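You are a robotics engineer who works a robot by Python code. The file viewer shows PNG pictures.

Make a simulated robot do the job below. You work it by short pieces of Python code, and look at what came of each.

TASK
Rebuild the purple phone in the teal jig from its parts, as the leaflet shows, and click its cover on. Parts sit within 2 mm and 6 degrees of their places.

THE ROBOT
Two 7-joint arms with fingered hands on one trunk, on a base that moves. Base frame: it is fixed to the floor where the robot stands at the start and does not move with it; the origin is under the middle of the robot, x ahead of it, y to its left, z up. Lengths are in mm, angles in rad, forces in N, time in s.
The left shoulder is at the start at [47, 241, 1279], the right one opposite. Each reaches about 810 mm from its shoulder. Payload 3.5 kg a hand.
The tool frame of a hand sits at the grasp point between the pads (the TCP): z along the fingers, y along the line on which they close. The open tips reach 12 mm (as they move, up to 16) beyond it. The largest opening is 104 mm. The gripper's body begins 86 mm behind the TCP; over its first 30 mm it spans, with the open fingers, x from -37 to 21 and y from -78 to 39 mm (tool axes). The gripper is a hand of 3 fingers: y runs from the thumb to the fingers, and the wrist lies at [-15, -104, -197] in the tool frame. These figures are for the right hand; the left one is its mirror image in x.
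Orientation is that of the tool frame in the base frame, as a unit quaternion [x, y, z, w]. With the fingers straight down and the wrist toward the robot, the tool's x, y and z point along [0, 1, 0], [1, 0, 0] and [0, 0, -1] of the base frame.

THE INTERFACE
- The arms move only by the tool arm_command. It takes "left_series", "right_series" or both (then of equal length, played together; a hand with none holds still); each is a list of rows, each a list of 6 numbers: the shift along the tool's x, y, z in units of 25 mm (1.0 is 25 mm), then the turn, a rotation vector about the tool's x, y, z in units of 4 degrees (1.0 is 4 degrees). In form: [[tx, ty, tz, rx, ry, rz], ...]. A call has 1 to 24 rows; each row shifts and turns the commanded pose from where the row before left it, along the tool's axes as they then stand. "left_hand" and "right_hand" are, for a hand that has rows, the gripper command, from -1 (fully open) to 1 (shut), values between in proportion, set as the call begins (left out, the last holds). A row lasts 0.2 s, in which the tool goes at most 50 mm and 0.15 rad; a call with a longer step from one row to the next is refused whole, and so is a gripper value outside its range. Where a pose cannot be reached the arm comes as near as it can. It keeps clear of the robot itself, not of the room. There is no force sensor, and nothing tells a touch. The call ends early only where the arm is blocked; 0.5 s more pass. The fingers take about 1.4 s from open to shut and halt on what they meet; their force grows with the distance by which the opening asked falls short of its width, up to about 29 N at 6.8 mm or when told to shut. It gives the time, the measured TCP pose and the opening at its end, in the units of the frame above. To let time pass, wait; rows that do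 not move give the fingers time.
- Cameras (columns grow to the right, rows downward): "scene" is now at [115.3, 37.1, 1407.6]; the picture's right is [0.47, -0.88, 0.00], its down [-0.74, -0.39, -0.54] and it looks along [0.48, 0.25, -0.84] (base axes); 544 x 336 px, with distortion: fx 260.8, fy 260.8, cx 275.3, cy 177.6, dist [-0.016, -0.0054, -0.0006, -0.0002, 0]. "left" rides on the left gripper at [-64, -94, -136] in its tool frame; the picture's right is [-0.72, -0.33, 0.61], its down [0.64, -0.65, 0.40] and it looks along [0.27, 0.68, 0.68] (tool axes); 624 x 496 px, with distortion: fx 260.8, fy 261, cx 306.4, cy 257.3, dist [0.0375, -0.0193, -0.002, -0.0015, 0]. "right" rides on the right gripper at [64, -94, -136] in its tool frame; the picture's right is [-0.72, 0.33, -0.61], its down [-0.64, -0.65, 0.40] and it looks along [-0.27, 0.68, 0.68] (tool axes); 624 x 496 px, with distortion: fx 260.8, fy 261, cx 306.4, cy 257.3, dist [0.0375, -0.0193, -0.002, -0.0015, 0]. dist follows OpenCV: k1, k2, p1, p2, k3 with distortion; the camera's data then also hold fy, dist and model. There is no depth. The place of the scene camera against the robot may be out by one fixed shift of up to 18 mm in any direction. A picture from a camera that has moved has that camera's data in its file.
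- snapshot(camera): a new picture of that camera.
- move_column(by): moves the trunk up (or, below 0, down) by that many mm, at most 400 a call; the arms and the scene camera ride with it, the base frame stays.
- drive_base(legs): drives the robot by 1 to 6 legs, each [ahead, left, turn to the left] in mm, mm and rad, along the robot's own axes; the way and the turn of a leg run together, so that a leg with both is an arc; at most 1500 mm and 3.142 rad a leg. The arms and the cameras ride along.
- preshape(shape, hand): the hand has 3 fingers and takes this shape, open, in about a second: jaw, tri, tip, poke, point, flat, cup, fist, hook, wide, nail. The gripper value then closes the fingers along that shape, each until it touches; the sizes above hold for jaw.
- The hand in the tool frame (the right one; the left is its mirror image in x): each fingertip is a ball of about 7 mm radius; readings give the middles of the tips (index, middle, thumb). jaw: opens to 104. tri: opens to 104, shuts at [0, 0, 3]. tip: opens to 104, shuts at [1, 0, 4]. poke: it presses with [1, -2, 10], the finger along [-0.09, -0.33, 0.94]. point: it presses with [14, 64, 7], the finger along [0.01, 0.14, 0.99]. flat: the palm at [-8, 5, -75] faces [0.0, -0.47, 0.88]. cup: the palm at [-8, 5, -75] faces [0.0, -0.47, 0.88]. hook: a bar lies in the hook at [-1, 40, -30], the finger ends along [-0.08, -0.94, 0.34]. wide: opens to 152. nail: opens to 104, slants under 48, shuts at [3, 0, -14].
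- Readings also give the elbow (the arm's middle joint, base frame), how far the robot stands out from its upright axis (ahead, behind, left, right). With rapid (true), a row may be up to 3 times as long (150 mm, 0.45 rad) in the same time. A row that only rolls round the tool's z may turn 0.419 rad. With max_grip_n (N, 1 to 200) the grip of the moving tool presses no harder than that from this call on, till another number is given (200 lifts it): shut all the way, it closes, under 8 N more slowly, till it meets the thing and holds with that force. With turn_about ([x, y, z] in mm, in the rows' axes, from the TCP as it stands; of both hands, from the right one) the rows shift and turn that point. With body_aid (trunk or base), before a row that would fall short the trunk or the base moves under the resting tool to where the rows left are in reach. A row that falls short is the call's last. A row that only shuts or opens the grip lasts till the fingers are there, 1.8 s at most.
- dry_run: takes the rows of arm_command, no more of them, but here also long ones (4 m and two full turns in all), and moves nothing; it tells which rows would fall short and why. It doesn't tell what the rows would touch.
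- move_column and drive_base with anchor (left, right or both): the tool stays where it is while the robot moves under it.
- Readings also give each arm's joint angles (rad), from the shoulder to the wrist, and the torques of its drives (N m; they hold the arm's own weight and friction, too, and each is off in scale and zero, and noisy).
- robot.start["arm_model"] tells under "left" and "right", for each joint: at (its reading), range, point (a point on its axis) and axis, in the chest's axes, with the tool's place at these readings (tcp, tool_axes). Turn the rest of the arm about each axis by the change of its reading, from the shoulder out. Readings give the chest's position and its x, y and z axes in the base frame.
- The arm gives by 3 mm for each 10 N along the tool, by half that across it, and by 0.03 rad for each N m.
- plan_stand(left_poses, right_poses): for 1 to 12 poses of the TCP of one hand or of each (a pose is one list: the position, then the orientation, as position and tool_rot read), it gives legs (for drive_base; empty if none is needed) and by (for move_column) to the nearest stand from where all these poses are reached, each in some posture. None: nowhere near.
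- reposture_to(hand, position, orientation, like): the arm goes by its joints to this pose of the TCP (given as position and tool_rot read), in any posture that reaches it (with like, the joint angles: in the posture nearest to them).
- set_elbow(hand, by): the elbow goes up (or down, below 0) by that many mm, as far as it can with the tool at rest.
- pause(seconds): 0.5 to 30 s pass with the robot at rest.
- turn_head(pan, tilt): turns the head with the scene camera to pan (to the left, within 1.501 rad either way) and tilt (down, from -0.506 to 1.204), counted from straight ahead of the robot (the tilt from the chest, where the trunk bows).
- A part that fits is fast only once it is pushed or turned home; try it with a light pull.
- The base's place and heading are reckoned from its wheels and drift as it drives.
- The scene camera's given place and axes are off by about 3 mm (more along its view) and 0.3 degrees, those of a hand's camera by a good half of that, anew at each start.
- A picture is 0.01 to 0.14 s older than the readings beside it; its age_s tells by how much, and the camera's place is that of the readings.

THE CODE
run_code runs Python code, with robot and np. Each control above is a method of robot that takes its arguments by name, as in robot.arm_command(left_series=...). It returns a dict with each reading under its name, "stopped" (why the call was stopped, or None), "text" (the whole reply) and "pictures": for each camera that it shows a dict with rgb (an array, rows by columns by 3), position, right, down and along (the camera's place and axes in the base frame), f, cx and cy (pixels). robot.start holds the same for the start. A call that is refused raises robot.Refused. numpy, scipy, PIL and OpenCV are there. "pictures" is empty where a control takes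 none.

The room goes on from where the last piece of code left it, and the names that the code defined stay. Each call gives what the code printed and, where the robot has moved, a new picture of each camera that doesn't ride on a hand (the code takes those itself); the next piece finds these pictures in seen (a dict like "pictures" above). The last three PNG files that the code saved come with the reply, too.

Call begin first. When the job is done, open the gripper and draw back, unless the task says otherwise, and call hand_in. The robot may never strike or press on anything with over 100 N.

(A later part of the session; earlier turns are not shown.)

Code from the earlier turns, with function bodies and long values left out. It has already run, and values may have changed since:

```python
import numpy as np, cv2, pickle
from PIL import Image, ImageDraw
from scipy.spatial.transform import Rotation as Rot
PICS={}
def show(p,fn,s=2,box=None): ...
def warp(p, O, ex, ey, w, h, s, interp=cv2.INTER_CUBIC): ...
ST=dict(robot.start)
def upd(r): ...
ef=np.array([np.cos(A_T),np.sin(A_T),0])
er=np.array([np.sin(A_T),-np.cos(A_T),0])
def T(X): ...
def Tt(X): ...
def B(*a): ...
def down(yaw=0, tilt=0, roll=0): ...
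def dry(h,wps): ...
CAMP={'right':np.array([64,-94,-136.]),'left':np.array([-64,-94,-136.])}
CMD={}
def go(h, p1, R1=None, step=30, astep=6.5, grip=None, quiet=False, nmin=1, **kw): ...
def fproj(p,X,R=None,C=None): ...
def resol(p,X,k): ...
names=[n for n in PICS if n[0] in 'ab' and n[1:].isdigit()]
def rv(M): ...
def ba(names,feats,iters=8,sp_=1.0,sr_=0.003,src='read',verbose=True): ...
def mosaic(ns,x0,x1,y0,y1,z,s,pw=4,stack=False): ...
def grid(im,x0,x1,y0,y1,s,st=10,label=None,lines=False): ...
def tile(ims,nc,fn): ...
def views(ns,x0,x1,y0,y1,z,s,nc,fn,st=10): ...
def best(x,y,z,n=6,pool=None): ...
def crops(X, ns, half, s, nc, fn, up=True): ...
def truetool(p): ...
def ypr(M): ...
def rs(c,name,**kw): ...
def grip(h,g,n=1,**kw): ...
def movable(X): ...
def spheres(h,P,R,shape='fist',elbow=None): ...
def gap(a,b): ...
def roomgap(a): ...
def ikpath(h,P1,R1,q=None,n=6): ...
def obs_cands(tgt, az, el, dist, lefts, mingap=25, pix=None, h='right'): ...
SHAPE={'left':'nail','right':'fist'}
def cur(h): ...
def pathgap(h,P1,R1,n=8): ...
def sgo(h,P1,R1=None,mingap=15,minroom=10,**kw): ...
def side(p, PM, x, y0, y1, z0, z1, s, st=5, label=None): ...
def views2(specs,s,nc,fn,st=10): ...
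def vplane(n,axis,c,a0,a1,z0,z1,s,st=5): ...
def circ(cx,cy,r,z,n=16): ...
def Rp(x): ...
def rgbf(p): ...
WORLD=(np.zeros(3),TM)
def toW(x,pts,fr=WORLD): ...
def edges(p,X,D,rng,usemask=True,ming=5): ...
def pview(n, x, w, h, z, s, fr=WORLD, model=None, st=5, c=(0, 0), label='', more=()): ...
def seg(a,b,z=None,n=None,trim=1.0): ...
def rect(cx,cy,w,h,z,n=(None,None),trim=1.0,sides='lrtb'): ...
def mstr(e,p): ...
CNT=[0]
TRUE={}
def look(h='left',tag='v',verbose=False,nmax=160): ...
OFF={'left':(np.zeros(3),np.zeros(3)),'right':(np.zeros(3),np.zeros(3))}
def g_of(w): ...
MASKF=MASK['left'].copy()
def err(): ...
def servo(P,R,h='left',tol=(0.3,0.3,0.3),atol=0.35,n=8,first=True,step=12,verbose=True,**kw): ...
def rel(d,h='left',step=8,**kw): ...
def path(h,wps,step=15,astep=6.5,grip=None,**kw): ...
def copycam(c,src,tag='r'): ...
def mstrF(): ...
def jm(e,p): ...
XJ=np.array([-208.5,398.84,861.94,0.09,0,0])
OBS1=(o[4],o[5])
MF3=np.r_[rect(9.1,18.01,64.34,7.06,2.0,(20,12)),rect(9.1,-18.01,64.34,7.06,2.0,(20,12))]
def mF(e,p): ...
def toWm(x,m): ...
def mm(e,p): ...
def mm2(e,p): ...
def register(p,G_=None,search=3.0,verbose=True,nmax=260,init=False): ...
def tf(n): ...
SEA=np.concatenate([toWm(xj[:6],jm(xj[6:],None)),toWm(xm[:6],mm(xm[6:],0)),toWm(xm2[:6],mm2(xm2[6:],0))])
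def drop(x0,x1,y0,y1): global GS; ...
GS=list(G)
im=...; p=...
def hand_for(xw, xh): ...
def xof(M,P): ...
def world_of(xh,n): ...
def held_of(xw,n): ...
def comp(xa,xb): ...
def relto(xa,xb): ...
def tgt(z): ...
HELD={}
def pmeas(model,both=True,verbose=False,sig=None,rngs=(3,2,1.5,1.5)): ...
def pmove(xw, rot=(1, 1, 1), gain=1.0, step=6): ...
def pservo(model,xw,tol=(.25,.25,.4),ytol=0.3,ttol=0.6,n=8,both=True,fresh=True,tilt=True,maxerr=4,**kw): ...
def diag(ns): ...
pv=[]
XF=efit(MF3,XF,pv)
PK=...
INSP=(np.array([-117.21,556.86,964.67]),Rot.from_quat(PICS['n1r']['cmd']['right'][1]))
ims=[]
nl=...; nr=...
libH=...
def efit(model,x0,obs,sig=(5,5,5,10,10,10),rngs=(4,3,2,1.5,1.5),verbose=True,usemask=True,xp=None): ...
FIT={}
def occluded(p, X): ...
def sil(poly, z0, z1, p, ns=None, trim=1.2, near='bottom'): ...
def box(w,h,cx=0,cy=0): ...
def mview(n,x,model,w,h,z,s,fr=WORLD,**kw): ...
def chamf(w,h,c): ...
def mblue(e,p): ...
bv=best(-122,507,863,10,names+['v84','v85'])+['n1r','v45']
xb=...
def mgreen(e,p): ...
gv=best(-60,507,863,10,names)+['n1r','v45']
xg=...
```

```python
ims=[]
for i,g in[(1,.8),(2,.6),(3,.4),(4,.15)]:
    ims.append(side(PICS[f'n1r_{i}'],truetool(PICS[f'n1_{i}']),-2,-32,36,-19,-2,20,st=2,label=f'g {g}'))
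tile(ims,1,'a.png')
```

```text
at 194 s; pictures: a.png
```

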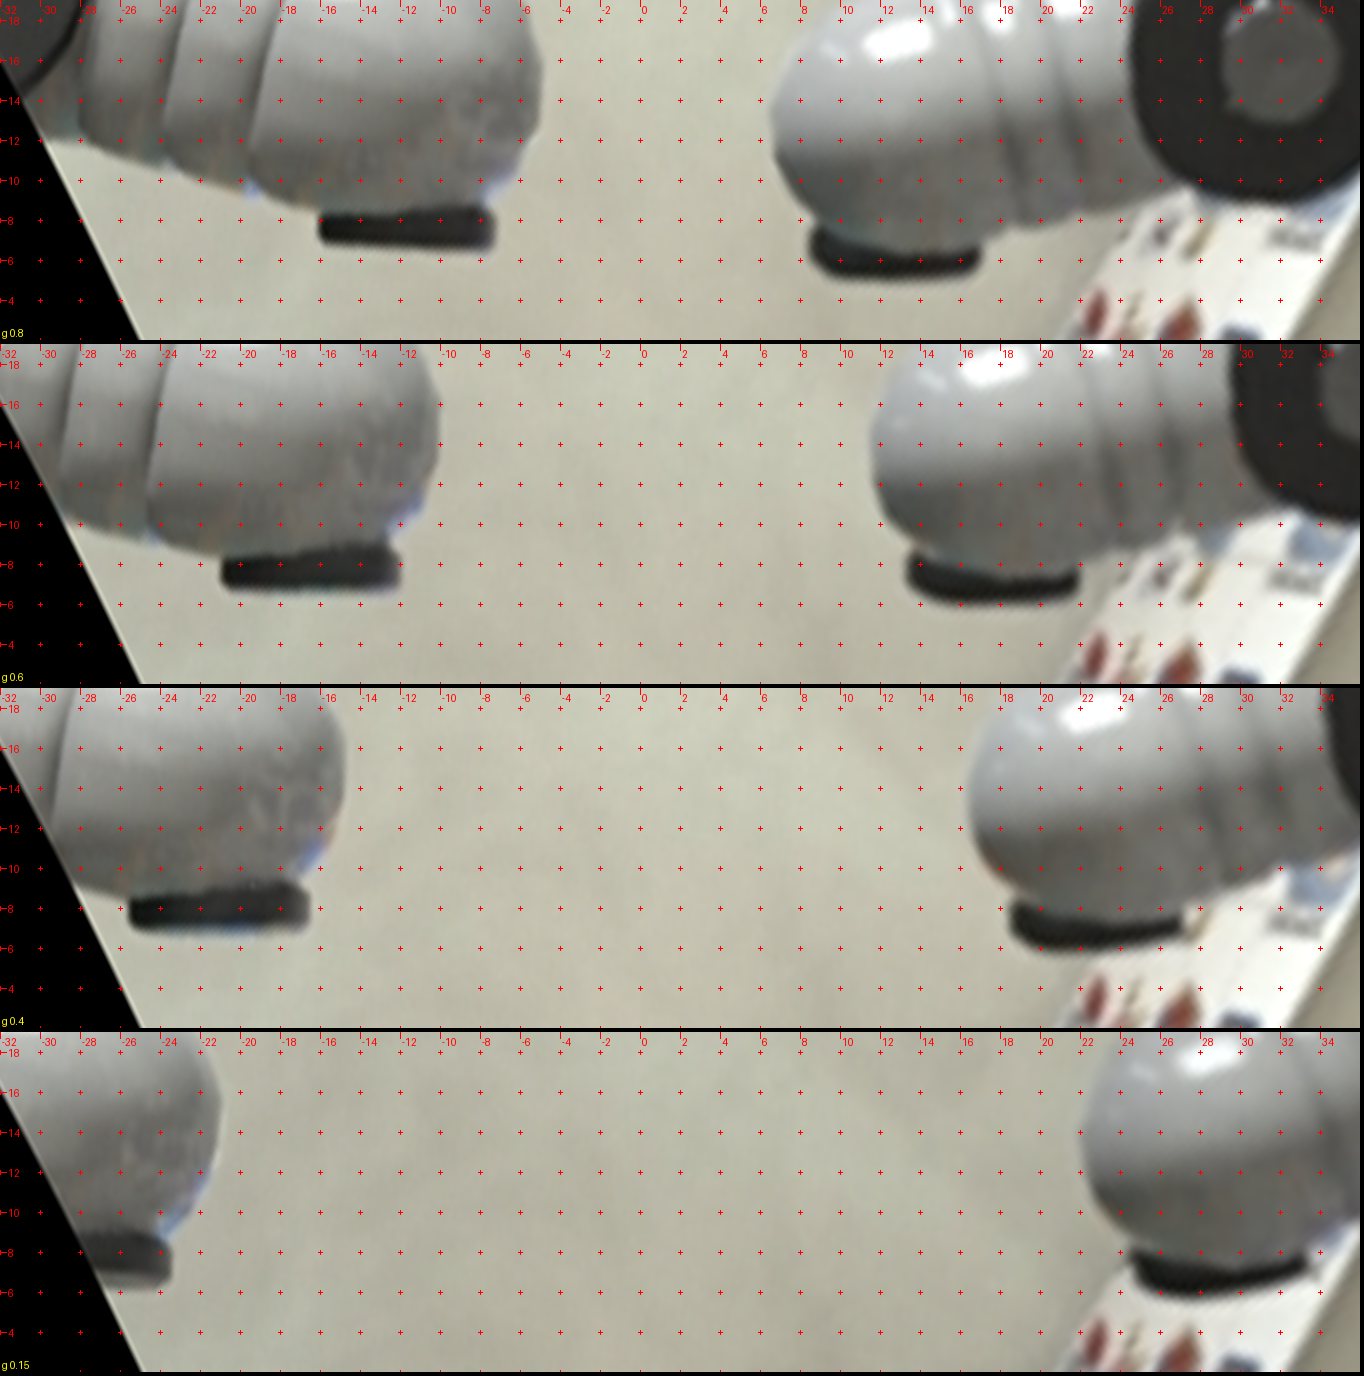

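```python
libI=r'''
def servo(P,R,h='left',tol=(0.3,0.3,0.3),atol=0.4,n=10,first=True,step=8,verbose=True,**kw):
    P=np.array(P,float); offs=[]
    if first: go(h,P-OFF[h][0],Rot.from_rotvec(-OFF[h][1])*R,quiet=True,step=step,**kw)
    for i in range(n+1):
        nm=look(h,nmax=100); Pt,Mt=TRUE[h]; e=Tt(Pt)-P; er_=rv(Mt@R.as_matrix().T)
        OFF[h]=(Tt(Pt-CMD[h][0]),rv(Mt@CMD[h][1].as_matrix().T))
        ok=(np.abs(e)<tol).all() and np.degrees(np.abs(er_).max())<atol
        if verbose>1 or (verbose and (ok or i==n)): print(nm,'it',i,'err',e,np.degrees(Tt(er_)),'n',PICS[nm]['nreg'])
        if ok or i==n: break
        if np.abs(e).max()>5: print('large error, stop',e); break
        rr=0.7*er_ if np.degrees(np.abs(er_).max())>=atol else 0*er_
        gn=np.where(np.abs(e)>1.2,0.85,0.6)
        go(h,Tt(CMD[h][0])-gn*e,Rot.from_rotvec(-rr)*CMD[h][1],quiet=True,step=step)
    return nm
def ggap(gap): return float(np.interp(gap,[0,9.5,15.3,25.5,35.5,43.4,47.7],[1,0.85,0.8,0.6,0.4,0.25,0.15]))
def nailx(gap): return float(np.interp(gap,[9,25,43],[3.0,2.1,1.0]))
def setocc(nl,*others):
    # fingers of the left hand as spheres, for leaving out hidden edges
    p=PICS[nl]; P,M=truetool(p); ft=np.array(p['st']['left_fingertips'],float); c=[];r=[]
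    if p['st']['left_shape']=='nail' and p['st']['left_grip_width']<50:
        i,m,t=ft
        for k in np.linspace(0,1,5):
            c+=[i+k*np.array([0,19,-3.5]),t+k*np.array([1,-23,-7])]; r+=[8+k,8+2*k]
        for k in np.linspace(0,1,6)[1:]:
            c+=[i+[0,19,-3.5]+k*np.array([0,18,-22]),t+[1,-23,-7]+k*np.array([0,-10,-45])]; r+=[9.5,11+5*k]
    else:
        for j,f in enumerate(ft):
            for k in np.linspace(0,1,9): c.append(f+k*np.array([0,np.sign(f[1])*4,-55])); r.append(8+k*(8 if j==2 else 2))
    occ=(P+np.array(c)@M.T,np.array(r))
    for n in (nl,)+others:
        if n: PICS[n]['occ']=occ
def pmeas(model,both=True,verbose=False,sig=None,rngs=(3,2,1.5,1.2)):
    nl=look(nmax=100); obs=[(nl,tf(nl))]; nr=None
    if both: nr=look('right',tag='r',nmax=100); obs.append((nr,tf(nl)))
    setocc(nl,nr)
    HELD['x']=efit(model,HELD['x'],obs,usemask=False,rngs=rngs,verbose=verbose,sig=sig or ([2,2,2,5,5,5] if both else [2,2,.01,5,.01,.01]))
    HELD['n']=(nl,nr); HELD['w']=world_of(HELD['x'],nl)
    OFF['left']=(Tt(TRUE['left'][0]-CMD['left'][0]),rv(TRUE['left'][1]@CMD['left'][1].as_matrix().T))
    return HELD['w']
PARKR=np.array([150,520,1000.])
'''
open('libI.py','w').write(libI); exec(libI)
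EB=xb[6:].copy(); EG=xg[6:].copy()
MB=lambda e,p:mblue(EB,p); MG=lambda e,p:mgreen(EG,p)
sgo('left',(-200,440,1000),down(-90,-55))
sgo('right',PARKR,INSP[1])
sgo('left',(-160,480,930),down(-87),grip=ggap(38))
xb0=xb[:6].copy(); xb0[4:]=0
hb=np.array([nailx(30.5),0.5,7.05,90,0,0]); 
# level the two nails: thumb side is 0.9 mm higher
hb=xof(Rot.from_euler('x',-1.2,degrees=True).as_matrix()@Rp(hb),hb[:3]); print(hb)
P,Rr=hand_for(xb0,hb); print(P,ypr(Rr.as_matrix()))
drop(-145,-100,478,535)
nm=servo(P+[0,0,12],Rr,tol=(.7,.7,.7))
nm=servo(P,Rr,tol=(.35,.6,.2),step=4)
print(ST['left_grip_width'],ST['left_fingertips'])
setocc(nm); x=efit(MB,xb0,[nm],usemask=False,sig=[2,2,.01,3,.01,.01]); 
tile([mview(nm,x,MB,70,70,1,10)],1,'a.png'); show(PICS[nm],'b.png',2)
```

```text
left at [-202.2  440.9 1002. ] err [-2.2  0.9  2. ] rot err [ 0.01 -0.2   0.17] w 8.0
right at [ 151.1  519.4 1000.4] err [ 1.1 -0.6  0.4] rot err [0.2  0.23 0.23] w 0.0
left at [-161.5  482.3  930. ] err [-1.5  2.3  0. ] rot err [-0.12 -0.1   0.32] w 34.8
[ 1.76  0.5   7.05 90.   -0.    1.2 ]
[-123.1   508.96  854.93] [-86.71  -1.2   -0.  ]
v100 it 5 err [-0.62  0.67  0.23] [-0.23  0.09 -0.07] n 25
v109 it 8 err [-0.27 -0.13  0.13] [-0.19  0.08 -0.07] n 22
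34.8 [[-1.8, 23.0, -13.7], [8.7, -4.4, -47.5], [-1.6, -25.0, -15.0]]
fit [-122.6   507.1   861.99    3.06    0.      0.  ] in 153/169 med 0.15 sd [0.08 0.08 0.01 0.32 0.01 0.01]
at 209 s; pictures: scene, a.png, b.png
```

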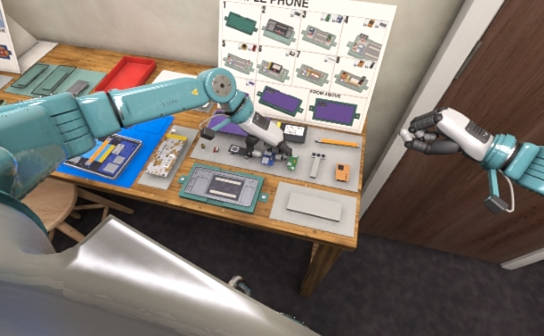

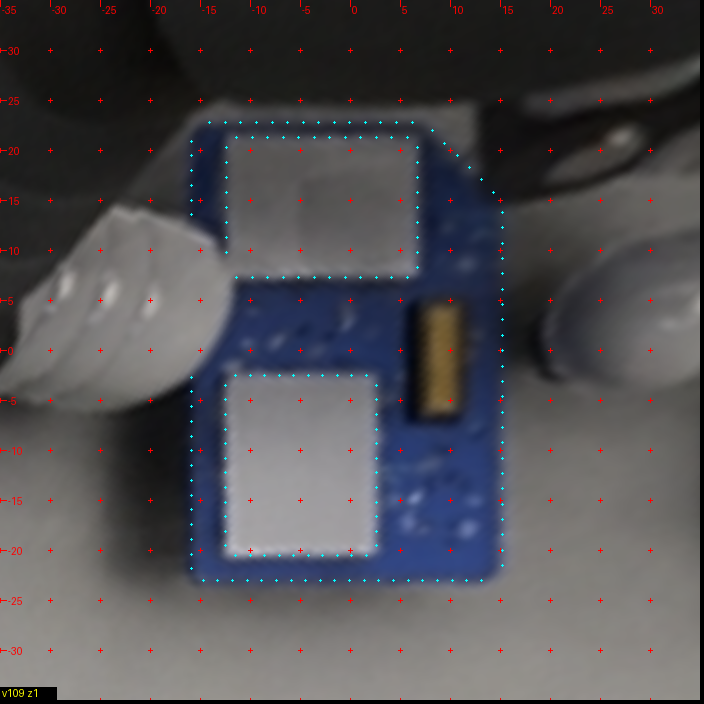

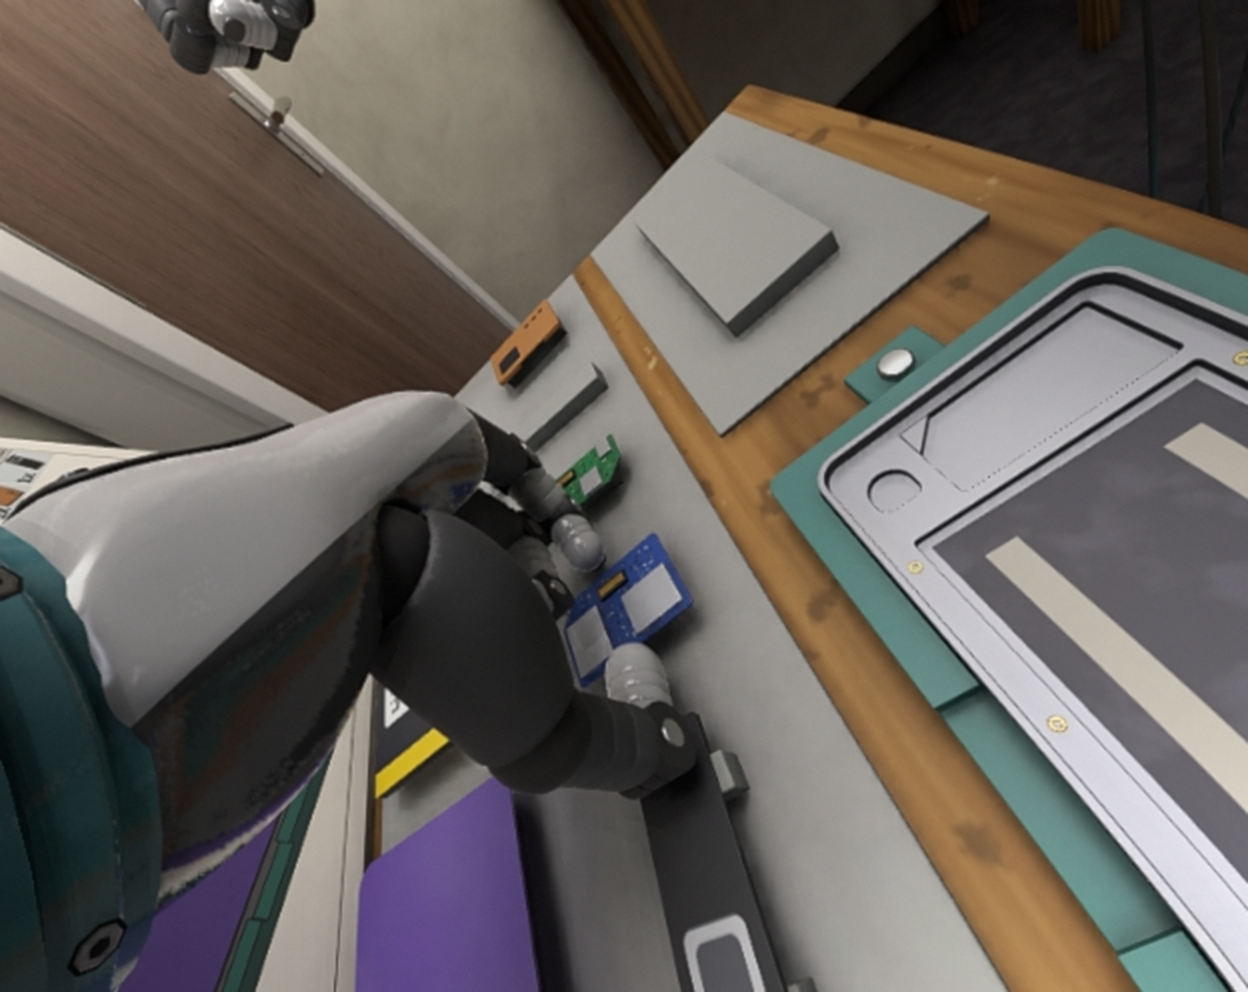

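```python
grip('left',1.0,1,max_grip_n=4); print(ST['left_grip_width'],ST['left_fingertips'],ST['clock'])
grip('left',None,3); print(ST['left_grip_width'],ST['left_fingertips'])
HELD['x']=held_of(xb0,nm); print(HELD['x'])
w=pmeas(MB,both=False,verbose=True); print(w)
im1=mview(HELD['n'][0],HELD['x'],MB,60,60,1,10,tf(HELD['n'][0]))
rel((0,0,6),step=2)
w=pmeas(MB,both=False,verbose=True,sig=[2,2,2,5,5,5]); print(w,ST['left_grip_width'])
tile([im1,mview(HELD['n'][0],HELD['x'],MB,60,60,1,10,tf(HELD['n'][0]))],2,'a.png')
```

```text
25.8 [[-1.9, 19.6, -14.3], [9.1, -4.1, -50.7], [-1.7, -22.0, -14.6]] 210.2
25.5 [[-1.8, 20.2, -12.8], [9.6, -4.3, -55.7], [-1.7, -22.0, -14.6]]
[ 1.67  0.76  6.91 90.07  0.19  1.11]
fit [ 2.12 -0.94  6.91 89.62  0.19  1.11] in 136/151 med 0.19 sd [0.09 0.1  0.01 0.37 0.01 0.01]
[-124.44  506.7   862.51    2.83   -0.     -0.03]
fit [ 2.3  -1.18  7.06 89.29  1.72  2.91] in 139/146 med 0.12 sd [0.33 0.51 0.67 0.48 0.62 0.52]
[-123.94  506.36  868.54    2.5     1.57    1.8 ] 25.5
at 212 s; pictures: scene, a.png
```

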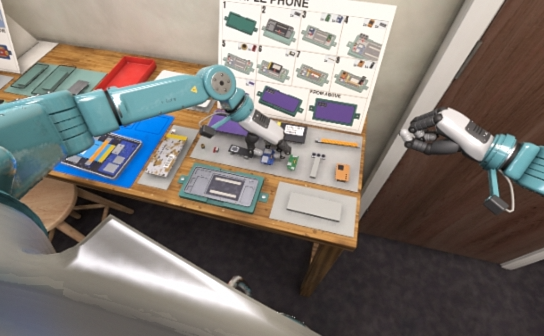

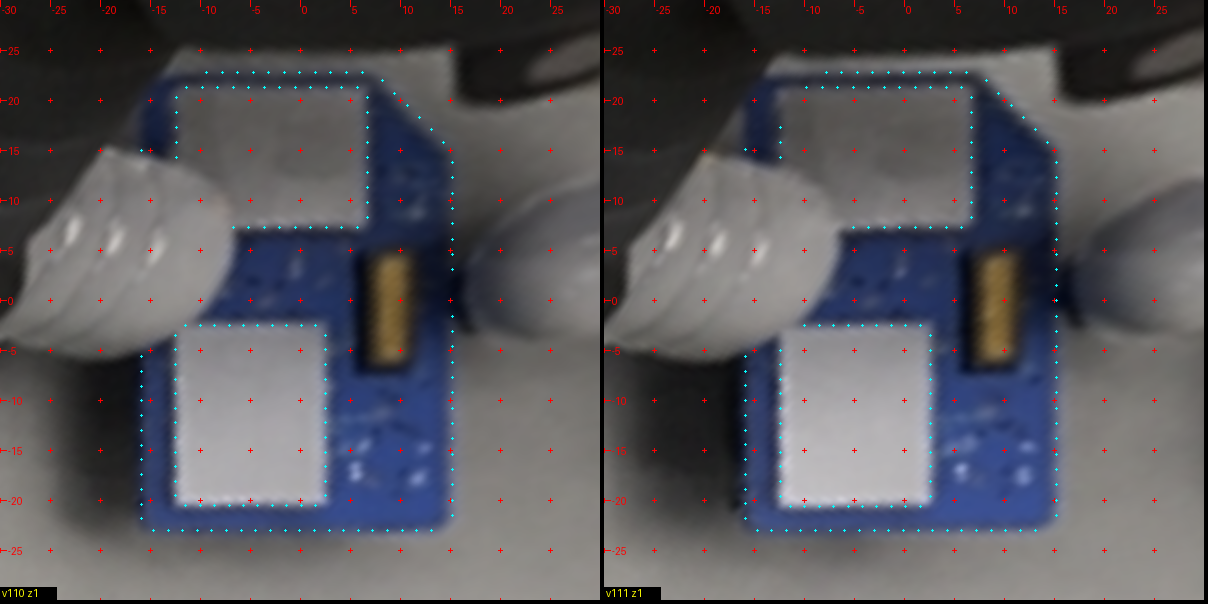

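```python
rel((0,0,40),step=8)
sgo('left',(-180,445,965),down(0),step=20,astep=5)
sgo('right',*INSP)
sgo('left',(-140,450,989),down(0),step=15)
w=pmeas(MB,both=False,verbose=True,sig=[2,2,2,5,5,5]); nl=HELD['n'][0]; nr=look('right',verbose=True); print(ST['left_grip_width'],ST['left_fingertips'])
p=PICS[nr]; im=side(p,truetool(PICS[nl]),-2,-36,36,-22,2,18,st=2)
tile([im,mview(nl,HELD['x'],MB,60,60,1,10,tf(nl))],1,'a.png'); show(p,'b.png',2)
```

```text
Traceback (most recent call last):
  File "code55", line 3, in <module>
    sgo('left',(-180,445,965),down(0),step=20,astep=5)
    ~~~^^^^^^^^^^^^^^^^^^^^^^^^^^^^^^^^^^^^^^^^^^^^^^^
RuntimeError: left hand would fall short: row 7, 8 (row 7: joint 5, 7 at its end (1 is at the shoulder); short by 11.0 mm and 0.157 rad; another posture of the arm reaches the last pose; with body_aid the robot looks for a place from which the rows are in reach)
left fingertips at the last pose, as now bent (base frame): [[410.0, 287.0, 978.0], [385.0, 292.0, 1020.0], [371.0, 277.0, 981.0]]
at 213 s; pictures: scene
```

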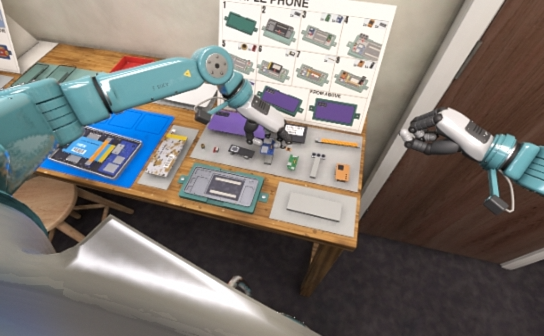

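```python
print(ST['left_joint angles'],T(ST['left_elbow']))
def pk(name,z,yaw=0,dx=0,dy=0): return comp(XF,[PK[name][0]+dx,PK[name][1]+dy,z,yaw,0,0])
XF[4:]=0; XF[2]=857.92
P,Rr=hand_for(pk('blue',5.5),HELD['x']); print(P,ypr(Rr.as_matrix()))
print(dry('left',[(B(P+[0,0,30]),Rr),(B(P),Rr)]))
Ls=spheres('left',B(P),Rr,'nail',np.array(ST['left_elbow']))
for az,el,dist in[(0,20,200),(0,30,200),(-15,25,200),(-30,25,200),(-30,35,180),(-15,25,240),(0,25,240),(-45,30,200)]:
    o=obs_cands((-260,390,865),az,el,dist,[Ls],mingap=25); print(az,el,dist,len(o))
    for c in o[:3]: print('   ',c[:5],c[6],ypr(c[5].as_matrix()))
```

```text
[0.801, 0.902, -0.935, 1.566, -1.538, 1.031, 2.22] [-402.5  300.4 1133.2]
[-258.05  390.12  856.36] [-89.17  -2.88  -1.76]
every row is in reach
left fingertips at the last pose, as now bent (base frame): [[320.0, 324.0, 870.0], [325.0, 352.0, 911.0], [309.0, 364.0, 870.0]]
0 20 200 0
0 30 200 0
-15 25 200 1
    (9, 36, 19, (100, 250), array([-184.35,  479.36,  898.32])) [ 0.9  -0.22 -1.57  0.88 -2.49 -0.09 -2.78] [ 52.3  -40.2    8.55]
-30 25 200 0
-30 35 180 0
-15 25 240 10
    (9, 48, 35, (100, 250), array([-149.34,  469.98,  915.23])) [ 0.87 -0.06 -1.47  1.15 -2.53  0.03 -2.82] [ 52.3  -40.2    8.55]
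    (11, 41, 54, (100, 250), array([-161.94,  467.18,  939.79])) [ 0.93 -0.06 -1.53  1.18 -2.59 -0.04 -2.92] [ 63.76 -44.21  -5.72]
    (16, 32, 42, (120, 380), array([-187.84,  443.38,  961.64])) [ 1.03 -0.17 -1.79  0.9  -2.46 -0.58 -2.53] [ 65.16 -57.55  14.78]
0 25 240 4
    (25, 85, 20, (110, 110), array([-137.3 ,  518.88,  892.4 ])) [ 1.32 -0.31 -2.13  0.8  -2.52 -0.1  -2.34] [ 65.83 -24.62  -9.18]
    (31, 76, 44, (110, 110), array([-151.78,  521.49,  923.47])) [ 1.24 -0.23 -1.88  0.9  -2.65 -0.06 -2.68] [ 74.63 -28.99 -22.35]
    (39, 28, 64, (100, 250), array([-200.52,  467.9 ,  972.51])) [ 1.23 -0.31 -1.94  0.72 -2.75 -0.65 -2.67] [ 97.07 -44.1  -28.72]
-45 30 200 2
    (116, 81, 16, (200, 110), array([-238.28,  260.13,  820.52])) [ 0.13 -0.25 -1.07  1.25 -2.77  0.73 -1.62] [-34.56  54.82  49.18]
    (125, 68, 21, (320, 90), array([-295.33,  253.61,  887.64])) [ 0.69 -0.32 -1.96  0.97 -2.06 -0.21 -1.12] [-28.74  69.96  74.57]
at 213 s; pictures: scene
```

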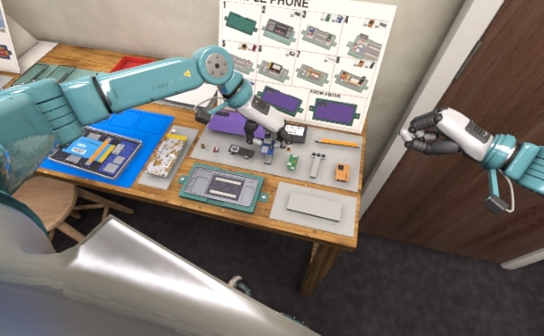

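```python
sgo('left',P+[0,0,40],Rr,step=15)
o=obs_cands((-260,390,865),-15,25,240,[Ls],mingap=25)[1]; OBS2=(o[4],o[5])
sgo('right',(0,500,990),o[5]); sgo('right',*OBS2)
go('left',P-OFF['left'][0]+[0,0,10],Rr,step=8)
w=pmeas(MB,verbose=True); print(relto(XF,w),ST['left_grip_width'],ST['left_fingertips'])
def hview(model,wd=60,ht=60,z=1,s=10,fn='a.png'):
    nl,nr=HELD['n']; tile([mview(n,HELD['x'],model,wd,ht,z,s,tf(nl)) for n in(nl,nr) if n],2,fn)
hview(MB); show(PICS[HELD['n'][1]],'b.png',2)
```

```text
left at [-260.3  390.1  896.5] err [-2.3  0.   0.1] rot err [-0.21  0.25  0.3 ] w 24.9
right at [ -0.4 499.  992.3] err [-0.4 -1.   2.3] rot err [ 0.25  0.21 -0.05] w 0.0
right at [-162.4  466.6  943.6] err [-0.5 -0.5  3.8] rot err [0.06 0.29 0.04] w 0.0
left at [-257.5  389.   865.9] err [-3.  -0.2  0.1] rot err [-0.45  0.16  0.29] w 24.9
weak registration v112 9
fit [ 2.7  -2.32  7.65 87.97  2.74  3.64] in 142/216 med 0.27 sd [0.13 0.12 0.12 0.43 0.43 0.44]
[-52.68 -11.35  15.46  -1.09   0.72   0.87] 24.9 [[-1.8, 19.5, -12.6], [9.6, -4.3, -55.7], [-3.7, -22.0, -14.0]]
at 221 s; pictures: scene, a.png, b.png
```

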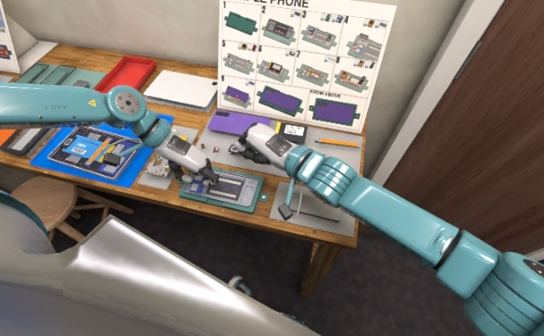

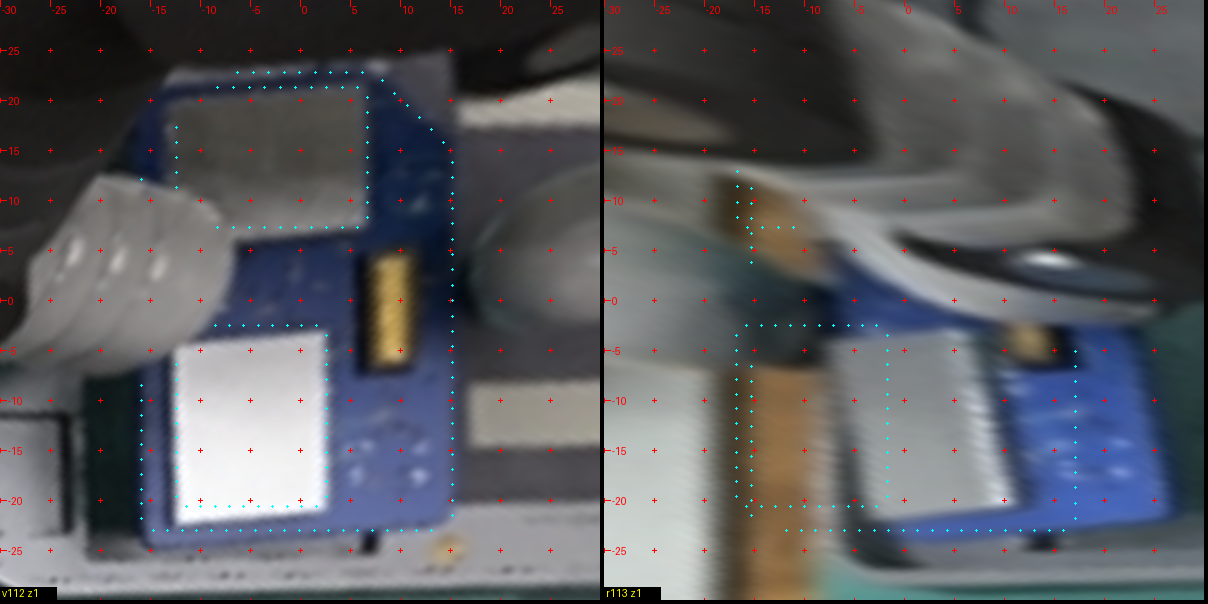

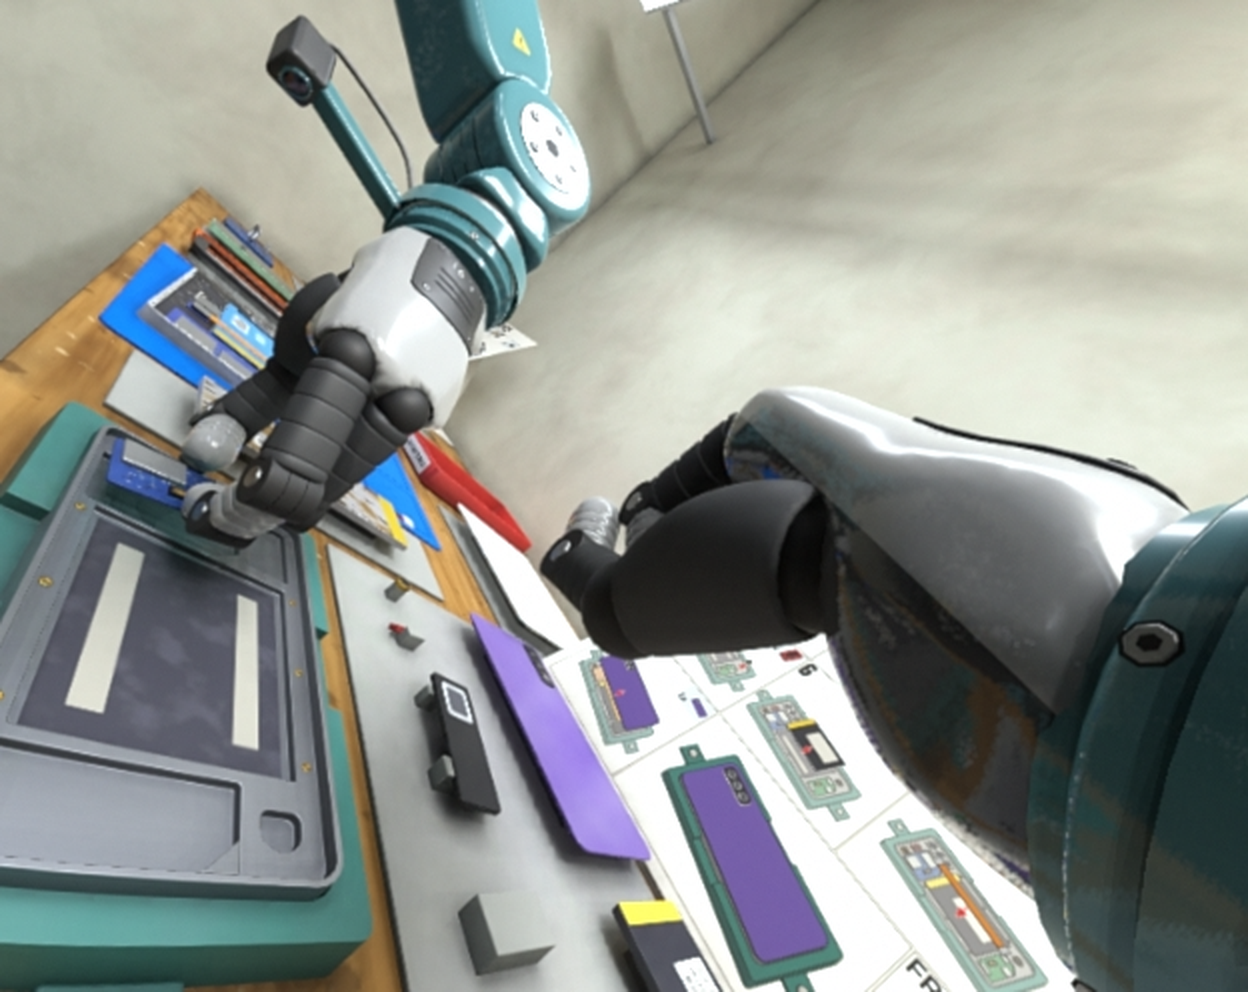

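```python
def ov(n,fn,extra=()):
    p=PICS[n]; im=Image.fromarray(p['rgb']).resize((1248,992),Image.LANCZOS); d=ImageDraw.Draw(im)
    for u,v in fproj(p,SEA[:,:3])*2+.5: d.ellipse([u-1,v-1,u+1,v+1],fill='red')
    for u,v in p.get('U',np.zeros((0,2)))*2+.5: d.ellipse([u-2,v-2,u+2,v+2],fill='cyan')
    im.save(fn)
SEA0=SEA.copy()
SEF=toWm(XF,np.r_[MF3,rect(9.1,0,80.4,56,1.95,(25,20))])
SEA=np.r_[SEA0,SEF]
nl,nr=HELD['n']
for n in(nl,nr): register(PICS[n])
setocc(nl,nr); ov(nl,'b.png')
best_=None
for z in(4,5,6):
  for t in(-6,0,6):
    x=efit(MB,[2.5,-0.5,z,92,t,2],[(nl,tf(nl)),(nr,tf(nl))],usemask=False,sig=[3,3,3,8,8,8],rngs=(4,3,2,1.5,1.2),verbose=False); print(x,FIT['q'])
    if best_ is None or FIT['q'][0]>best_[0]: best_=(FIT['q'][0],x)
HELD['x']=best_[1]; hview(MB)
```

```text
reg left: 9/13 med 0.32 edges 182/191 tcp [-258.45  389.53  865.72] vs read [-0.9  0.6 -0.2] ypr [-88.94  -2.7   -2.11]
reg right: 51/53 med 0.18 edges 300/356 tcp [-161.64  466.83  943.39] vs read [ 0.5  0.  -0.3] ypr [ 63.68 -44.43  -5.76]
[ 2.28 -0.82  5.46 91.13  6.74  1.5 ] (np.int64(193), 248)
[ 2.18 -0.84  5.48 91.61  7.33  1.  ] (np.int64(189), 248)
[ 2.19 -0.87  5.54 91.72  7.51  0.98] (np.int64(185), 248)
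[ 0.54 -0.95  4.05 94.91 -2.74  2.89] (np.int64(95), 183)
[ 2.18 -0.84  5.48 91.62  7.32  0.99] (np.int64(191), 248)
[ 2.19 -0.88  5.54 91.74  7.51  0.97] (np.int64(187), 248)
[ 1.95  0.43  6.2  92.14 -3.36 -2.1 ] (np.int64(101), 194)
[ 2.21 -0.87  5.52 91.62  7.35  1.04] (np.int64(193), 247)
[ 2.2  -0.89  5.56 91.74  7.54  0.96] (np.int64(187), 248)
at 221 s; pictures: b.png, a.png
```

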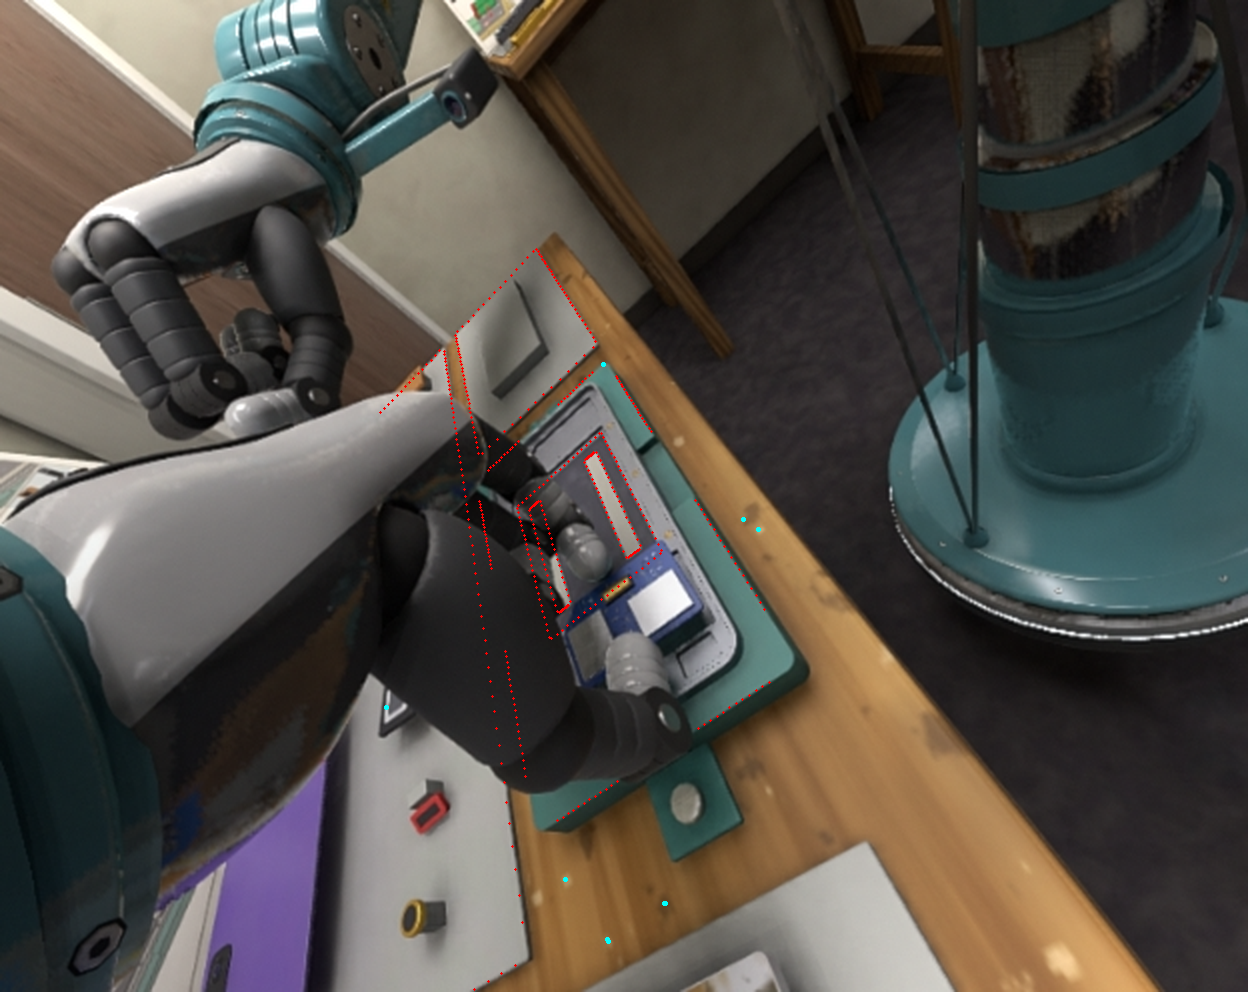

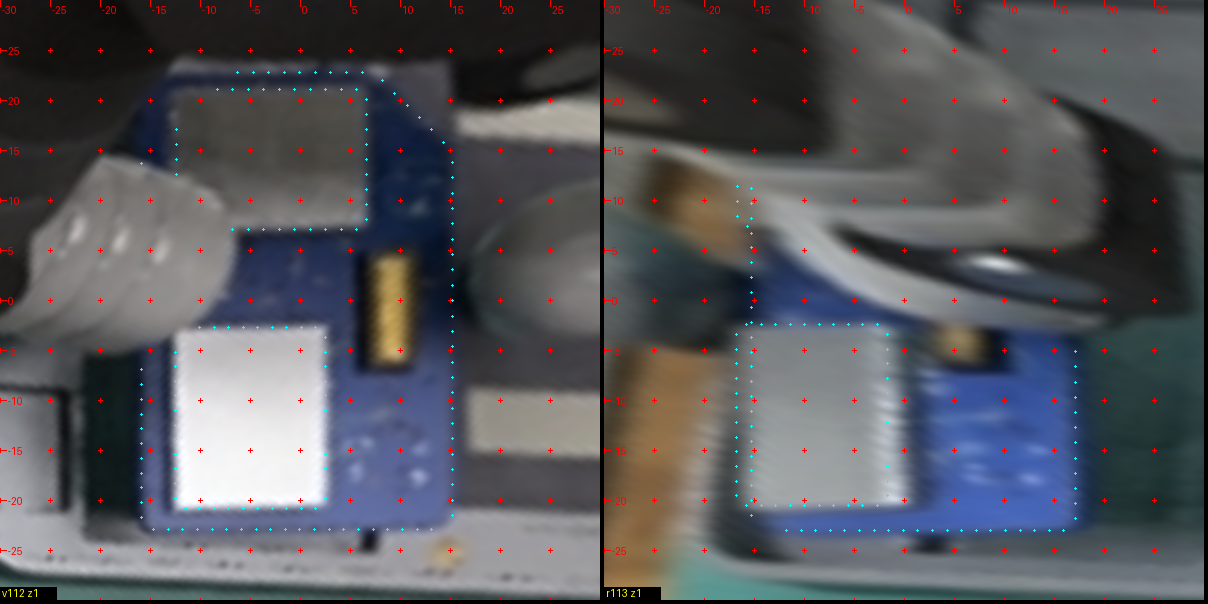

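```python
libJ=r'''
def pservo(model,xw,tol=(.25,.25,.4),ytol=0.4,ttol=1.0,n=8,both=True,fresh=True,tilt=True,maxerr=4,**kw):
    for i in range(n+1):
        if fresh or i: pmeas(model,both,**kw)
        w=HELD['w']; e=w[:3]-xw[:3]; v=np.degrees(rv(Rp(w)@Rp(xw).T))
        print(HELD['n'][0],'err',e,'rot',v,'held',HELD['x'],'q %d/%d'%FIT['q'])
        bt=tilt and np.abs(v[:2]).max()>ttol
        if ((np.abs(e)<tol).all() and abs(v[2])<ytol and not bt) or i==n: break
        if FIT['q'][0]<0.55*FIT['q'][1]: print('poor fit'); break
        if i and np.abs(e).max()>maxerr: print('large error'); break
        t=xw.copy(); t[:3]=w[:3]-e*np.where(np.abs(e)>1.2,0.9,0.6)
        pmove(t,rot=(0.85*bt,0.85*bt,0.8*(abs(v[2])>ytol*0.7)))
    return HELD['w']
def look(h='left',tag='v',verbose=False,nmax=160):
    CNT[0]+=1; n=f'{tag}{CNT[0]}'; p=rs(h,n,verbose=verbose,nmax=nmax); TRUE[h]=truetool(p)
    if p['nreg']<6: print('weak registration',n,p['nreg'])
    return n
def hview(model,wd=60,ht=60,z=1,s=10,fn='a.png'):
    nl,nr=HELD['n']; tile([mview(n,HELD['x'],model,wd,ht,z,s,tf(nl)) for n in(nl,nr) if n],2,fn)
'''
open('libJ.py','w').write(libJ); exec(libJ)
w=pservo(MB,pk('blue',11),tol=(.6,.6,.7),ytol=0.7,ttol=1.5,n=3)
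w=pservo(MB,pk('blue',8),tol=(.5,.5,.6),ytol=0.5,ttol=1.2,n=4,fresh=False)
hview(MB); print(ST['left_fingertips'],ypr(TRUE['left'][1]))
```

```text
v114 err [ 0.02 -0.51  2.37] rot [ 5.32 -1.52  2.78] held [ 2.2  -0.86  5.52 91.69  7.46  0.98] q 186/247
weak registration v116 4
v116 err [0.14 0.56 0.82] rot [ 1.95 -0.82  0.33] held [ 1.89 -0.79  5.41 91.55  8.39  0.64] q 181/245
weak registration v118 4
v118 err [-0.04  0.25 -0.02] rot [ 0.56 -0.21  0.41] held [ 1.93 -0.81  5.42 91.61  8.65  0.67] q 185/249
v118 err [-0.04  0.25  2.98] rot [ 0.56 -0.21  0.41] held [ 1.93 -0.81  5.42 91.61  8.65  0.67] q 185/249
weak registration v120 3
v120 err [-0.34 -0.43  0.05] rot [ 0.2   0.27 -0.17] held [ 1.94 -0.94  5.53 91.54  8.43  1.16] q 195/251
[[-1.8, 19.5, -12.6], [9.6, -4.3, -55.7], [-3.7, -22.0, -14.0]] [-91.57  -1.11  -8.2 ]
at 223 s; pictures: scene, a.png
```

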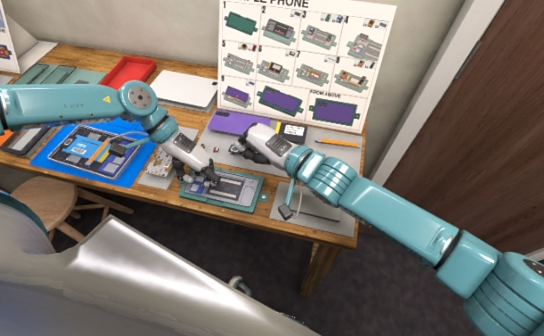

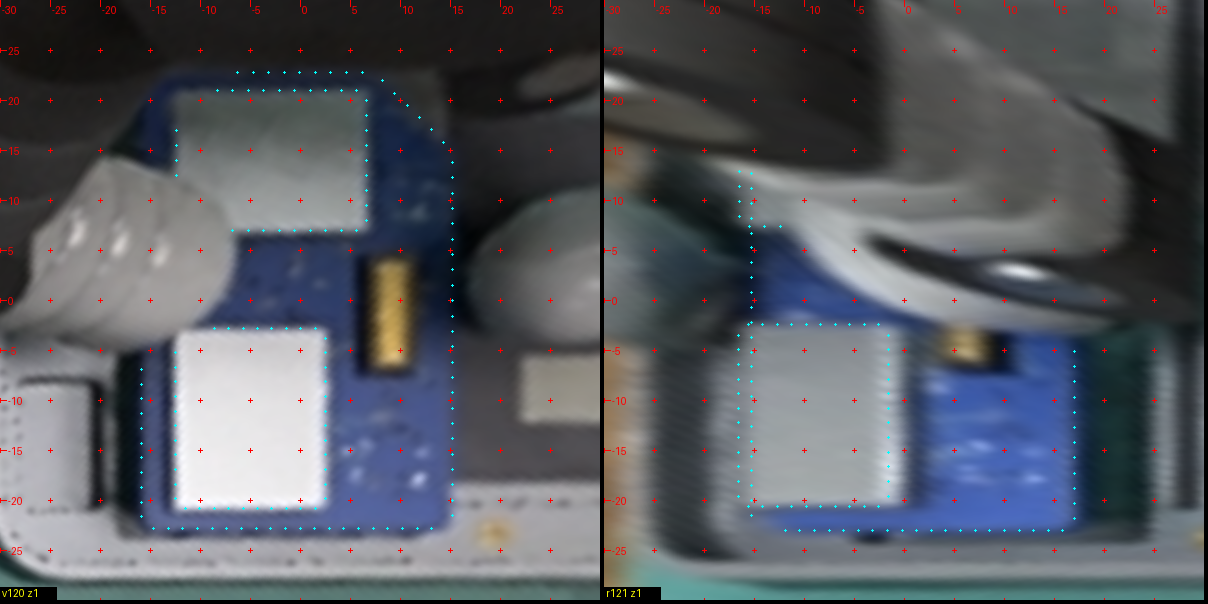

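```python
good=names+pv
views(['a12','v87','v112'],-420,-90,320,470,849.6,3.2,1,'a.png',st=20)
```

```text
at 223 s; pictures: a.png
```

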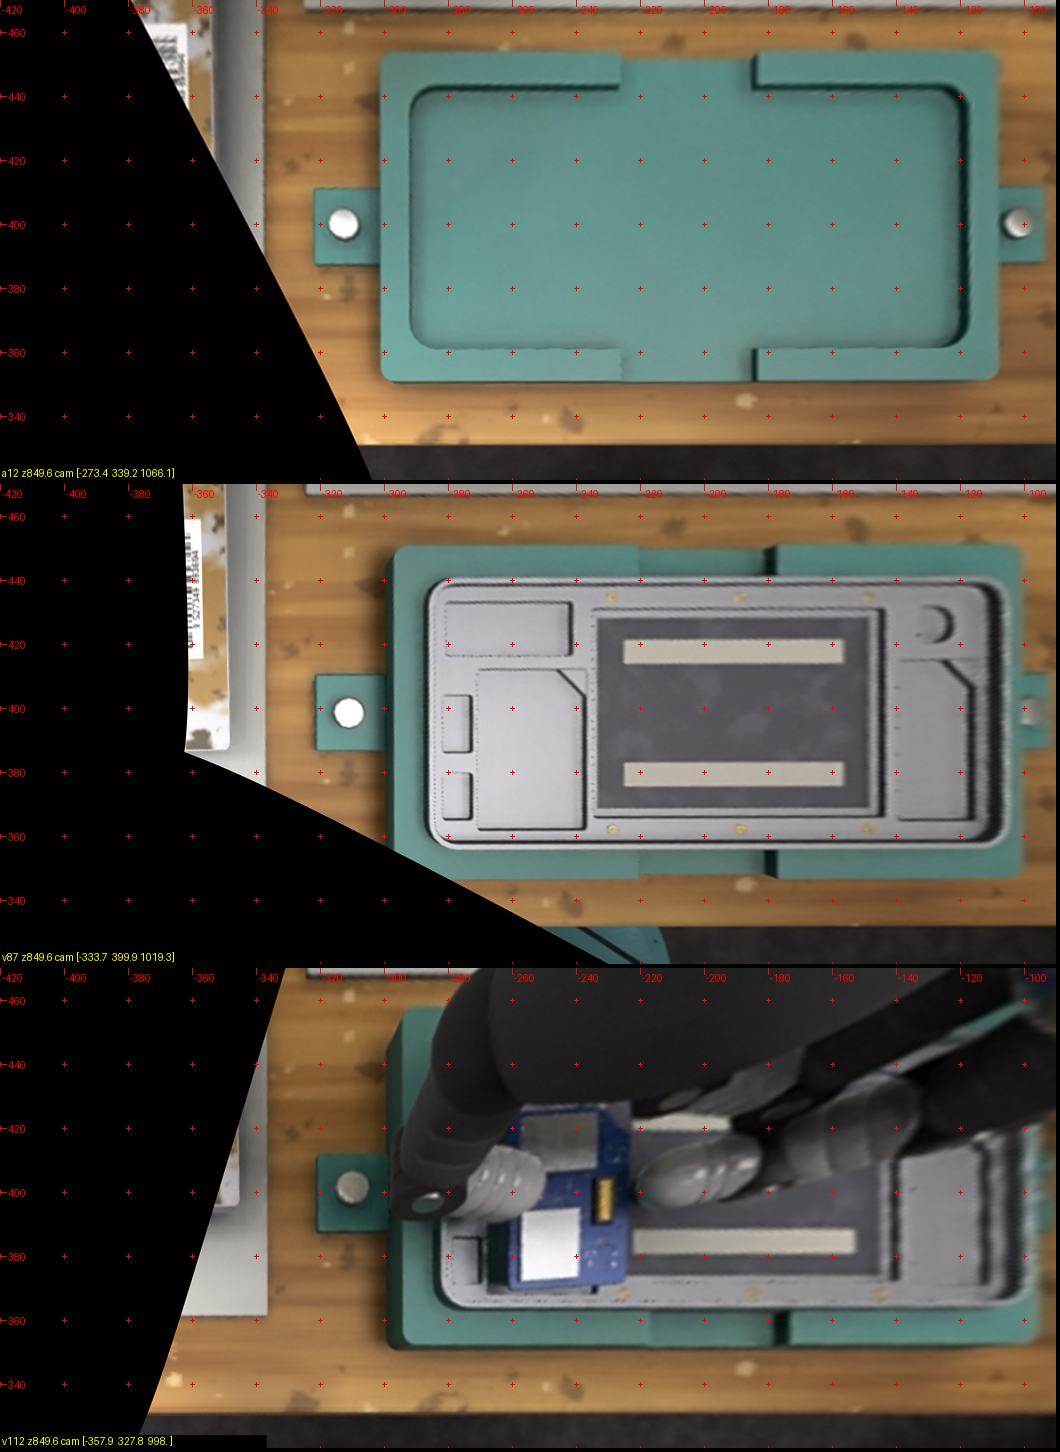

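```python
def me1(e,p): return seg((-150,0),(270,0),0,110)
xe=efit(me1,[-180,331.6,849.55,0.1,0,0],good,sig=[.01,2,.5,1,.01,.1],rngs=(3,2,1.5))
def me2(e,p): return np.r_[seg((0,-30),(0,110),0,40)]
xe2=efit(me2,[-337.5,400,852.3,0.1,0,0],good,sig=[2,.01,.3,1,.1,.01],rngs=(3,2,1.5))
def me3(e,p): return np.r_[seg((-e[0],-e[1]),(-e[0],e[1]),0,12),seg((e[0],-e[1]),(e[0],e[1]),0,12)]+0
def me3(e,p): return np.concatenate([seg((s*e[0],-e[1]),(s*e[0],e[1]),0,12) for s in(-1,1)]+[seg((s*e[0],t*e[1]),(s*(e[0]-12),t*e[1]),0,7) for s in(-1,1) for t in(-1,1)])
xe3=efit(me3,[-208.5,398.84,852.5,0.09,0,0,112.5,12],good,sig=[.3,.3,2,.1,.1,.1,2,1],rngs=(3,2,1.5))
SEA0=np.r_[SEA0,toWm(xe,me1(0,0)),toWm(xe2,me2(0,0)),toWm(xe3[:6],me3(xe3[6:],0))]; SEA=np.r_[SEA0,SEF]
def zt(x,y): return 849.57+0.00052*(x+200)+0.00059*(y-400)
added=0
for n in['a12','a13','v86','v87','v88','a20','a17','b4','b5']:
    p=PICS[n]; O=B(-380,468,849.55)
    im=cv2.cvtColor(warp(p,O,er,-ef,500,136,2),cv2.COLOR_RGB2GRAY)
    hsv=cv2.cvtColor(warp(p,O,er,-ef,500,136,2),cv2.COLOR_RGB2HSV)
    wood=((hsv[...,0]>8)&(hsv[...,0]<25)&(hsv[...,1]>45)&(hsv[...,2]>50)).astype(np.uint8)
    mk=cv2.erode(wood,np.ones((19,19),np.uint8))
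    cs=cv2.goodFeaturesToTrack(cv2.GaussianBlur(im,(0,0),1.5),40,0.05,12,mask=mk,blockSize=11)
    if cs is None: continue
    for c in cs[:,0]:
        x,y=-380+(c[0]+.5)/2,468-(c[1]+.5)/2; X=B(x,y,zt(x,y))
        if resol(p,X,0)>0.9 and min(np.linalg.norm(f['X']-X) for f in GS if 'w' in f or f is GS[0])>6:
            GS.append({'ref':n,'k':0,'X':X,'w':1}); added+=1
print(added)
src=open('libE.py').read()
src=src.replace("mm=match(PICS[f['ref']],p,f['X'],f['k'],se,minres=0.45)","mm=match(PICS[f['ref']],p,f['X'],f['k'],max(se,2.2),half=4.9,s=0.7,minres=0.45) if 'w' in f else match(PICS[f['ref']],p,f['X'],f['k'],se,minres=0.45)")
src=src.replace("if len(X)<4: print('register: only',len(X)); p['nreg']=len(X); return p\n            X=np.array(X);U=np.array(U)","X=np.array(X).reshape(-1,3);U=np.array(U).reshape(-1,2)")
src=src.replace("if ps>0:\n            eu,en,eo,ew=edges(p,SEA[:,:3],SEA[:,3:],1.3,True,8);","if ps>0 or len(X)<25:\n            eu,en,eo,ew=edges(p,SEA[:,:3],SEA[:,3:],[3.0,1.6,1.2][ps],True,8);")
src=src.replace("p['nreg']=int((e<0.5).sum());","p['nreg']=int((e<0.5).sum())+int((np.abs(s)<0.4).sum()/8);")
open('libE.py','w').write(src); exec(src)
for n in['v112','v114','v116','v118','v120']: register(PICS[n])
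ov('v120','b.png')
```

```text
fit [-180.    331.19  848.19    0.11    0.      0.05] in 701/727 med 0.11 sd [0.01 0.03 0.13 0.01 0.01 0.05]
fit [-336.93  400.    851.85    0.12    0.     -0.  ] in 546/547 med 0.07 sd [0.06 0.01 0.1  0.06 0.07 0.01]
fit [-208.33  398.84  852.45    0.08    0.      0.11  112.52   11.45] in 526/619 med 0.18 sd [0.06 0.04 0.11 0.02 0.1  0.05]
57
reg left: 58/32 med 0.37 edges 281/338 tcp [-258.56  389.4   865.81] vs read [-1.1  0.4 -0.1] ypr [-88.91  -2.68  -2.15]
reg left: 58/34 med 0.38 edges 284/340 tcp [-258.56  389.39  865.84] vs read [-1.1  0.4 -0.1] ypr [-88.9   -2.67  -2.15]
reg left: 54/24 med 0.30 edges 297/327 tcp [-258.39  389.89  864.05] vs read [ 0.3  0.7 -0.3] ypr [-91.19  -1.67  -6.39]
reg left: 53/26 med 0.36 edges 307/330 tcp [-258.65  389.46  863.26] vs read [-0.  -0.4  0.7] ypr [-91.12  -1.12  -8.03]
reg left: 50/20 med 0.35 edges 302/329 tcp [-258.88  388.77  860.31] vs read [ 0.4 -0.4  1.5] ypr [-91.6   -1.09  -8.15]
at 223 s; pictures: b.png
```

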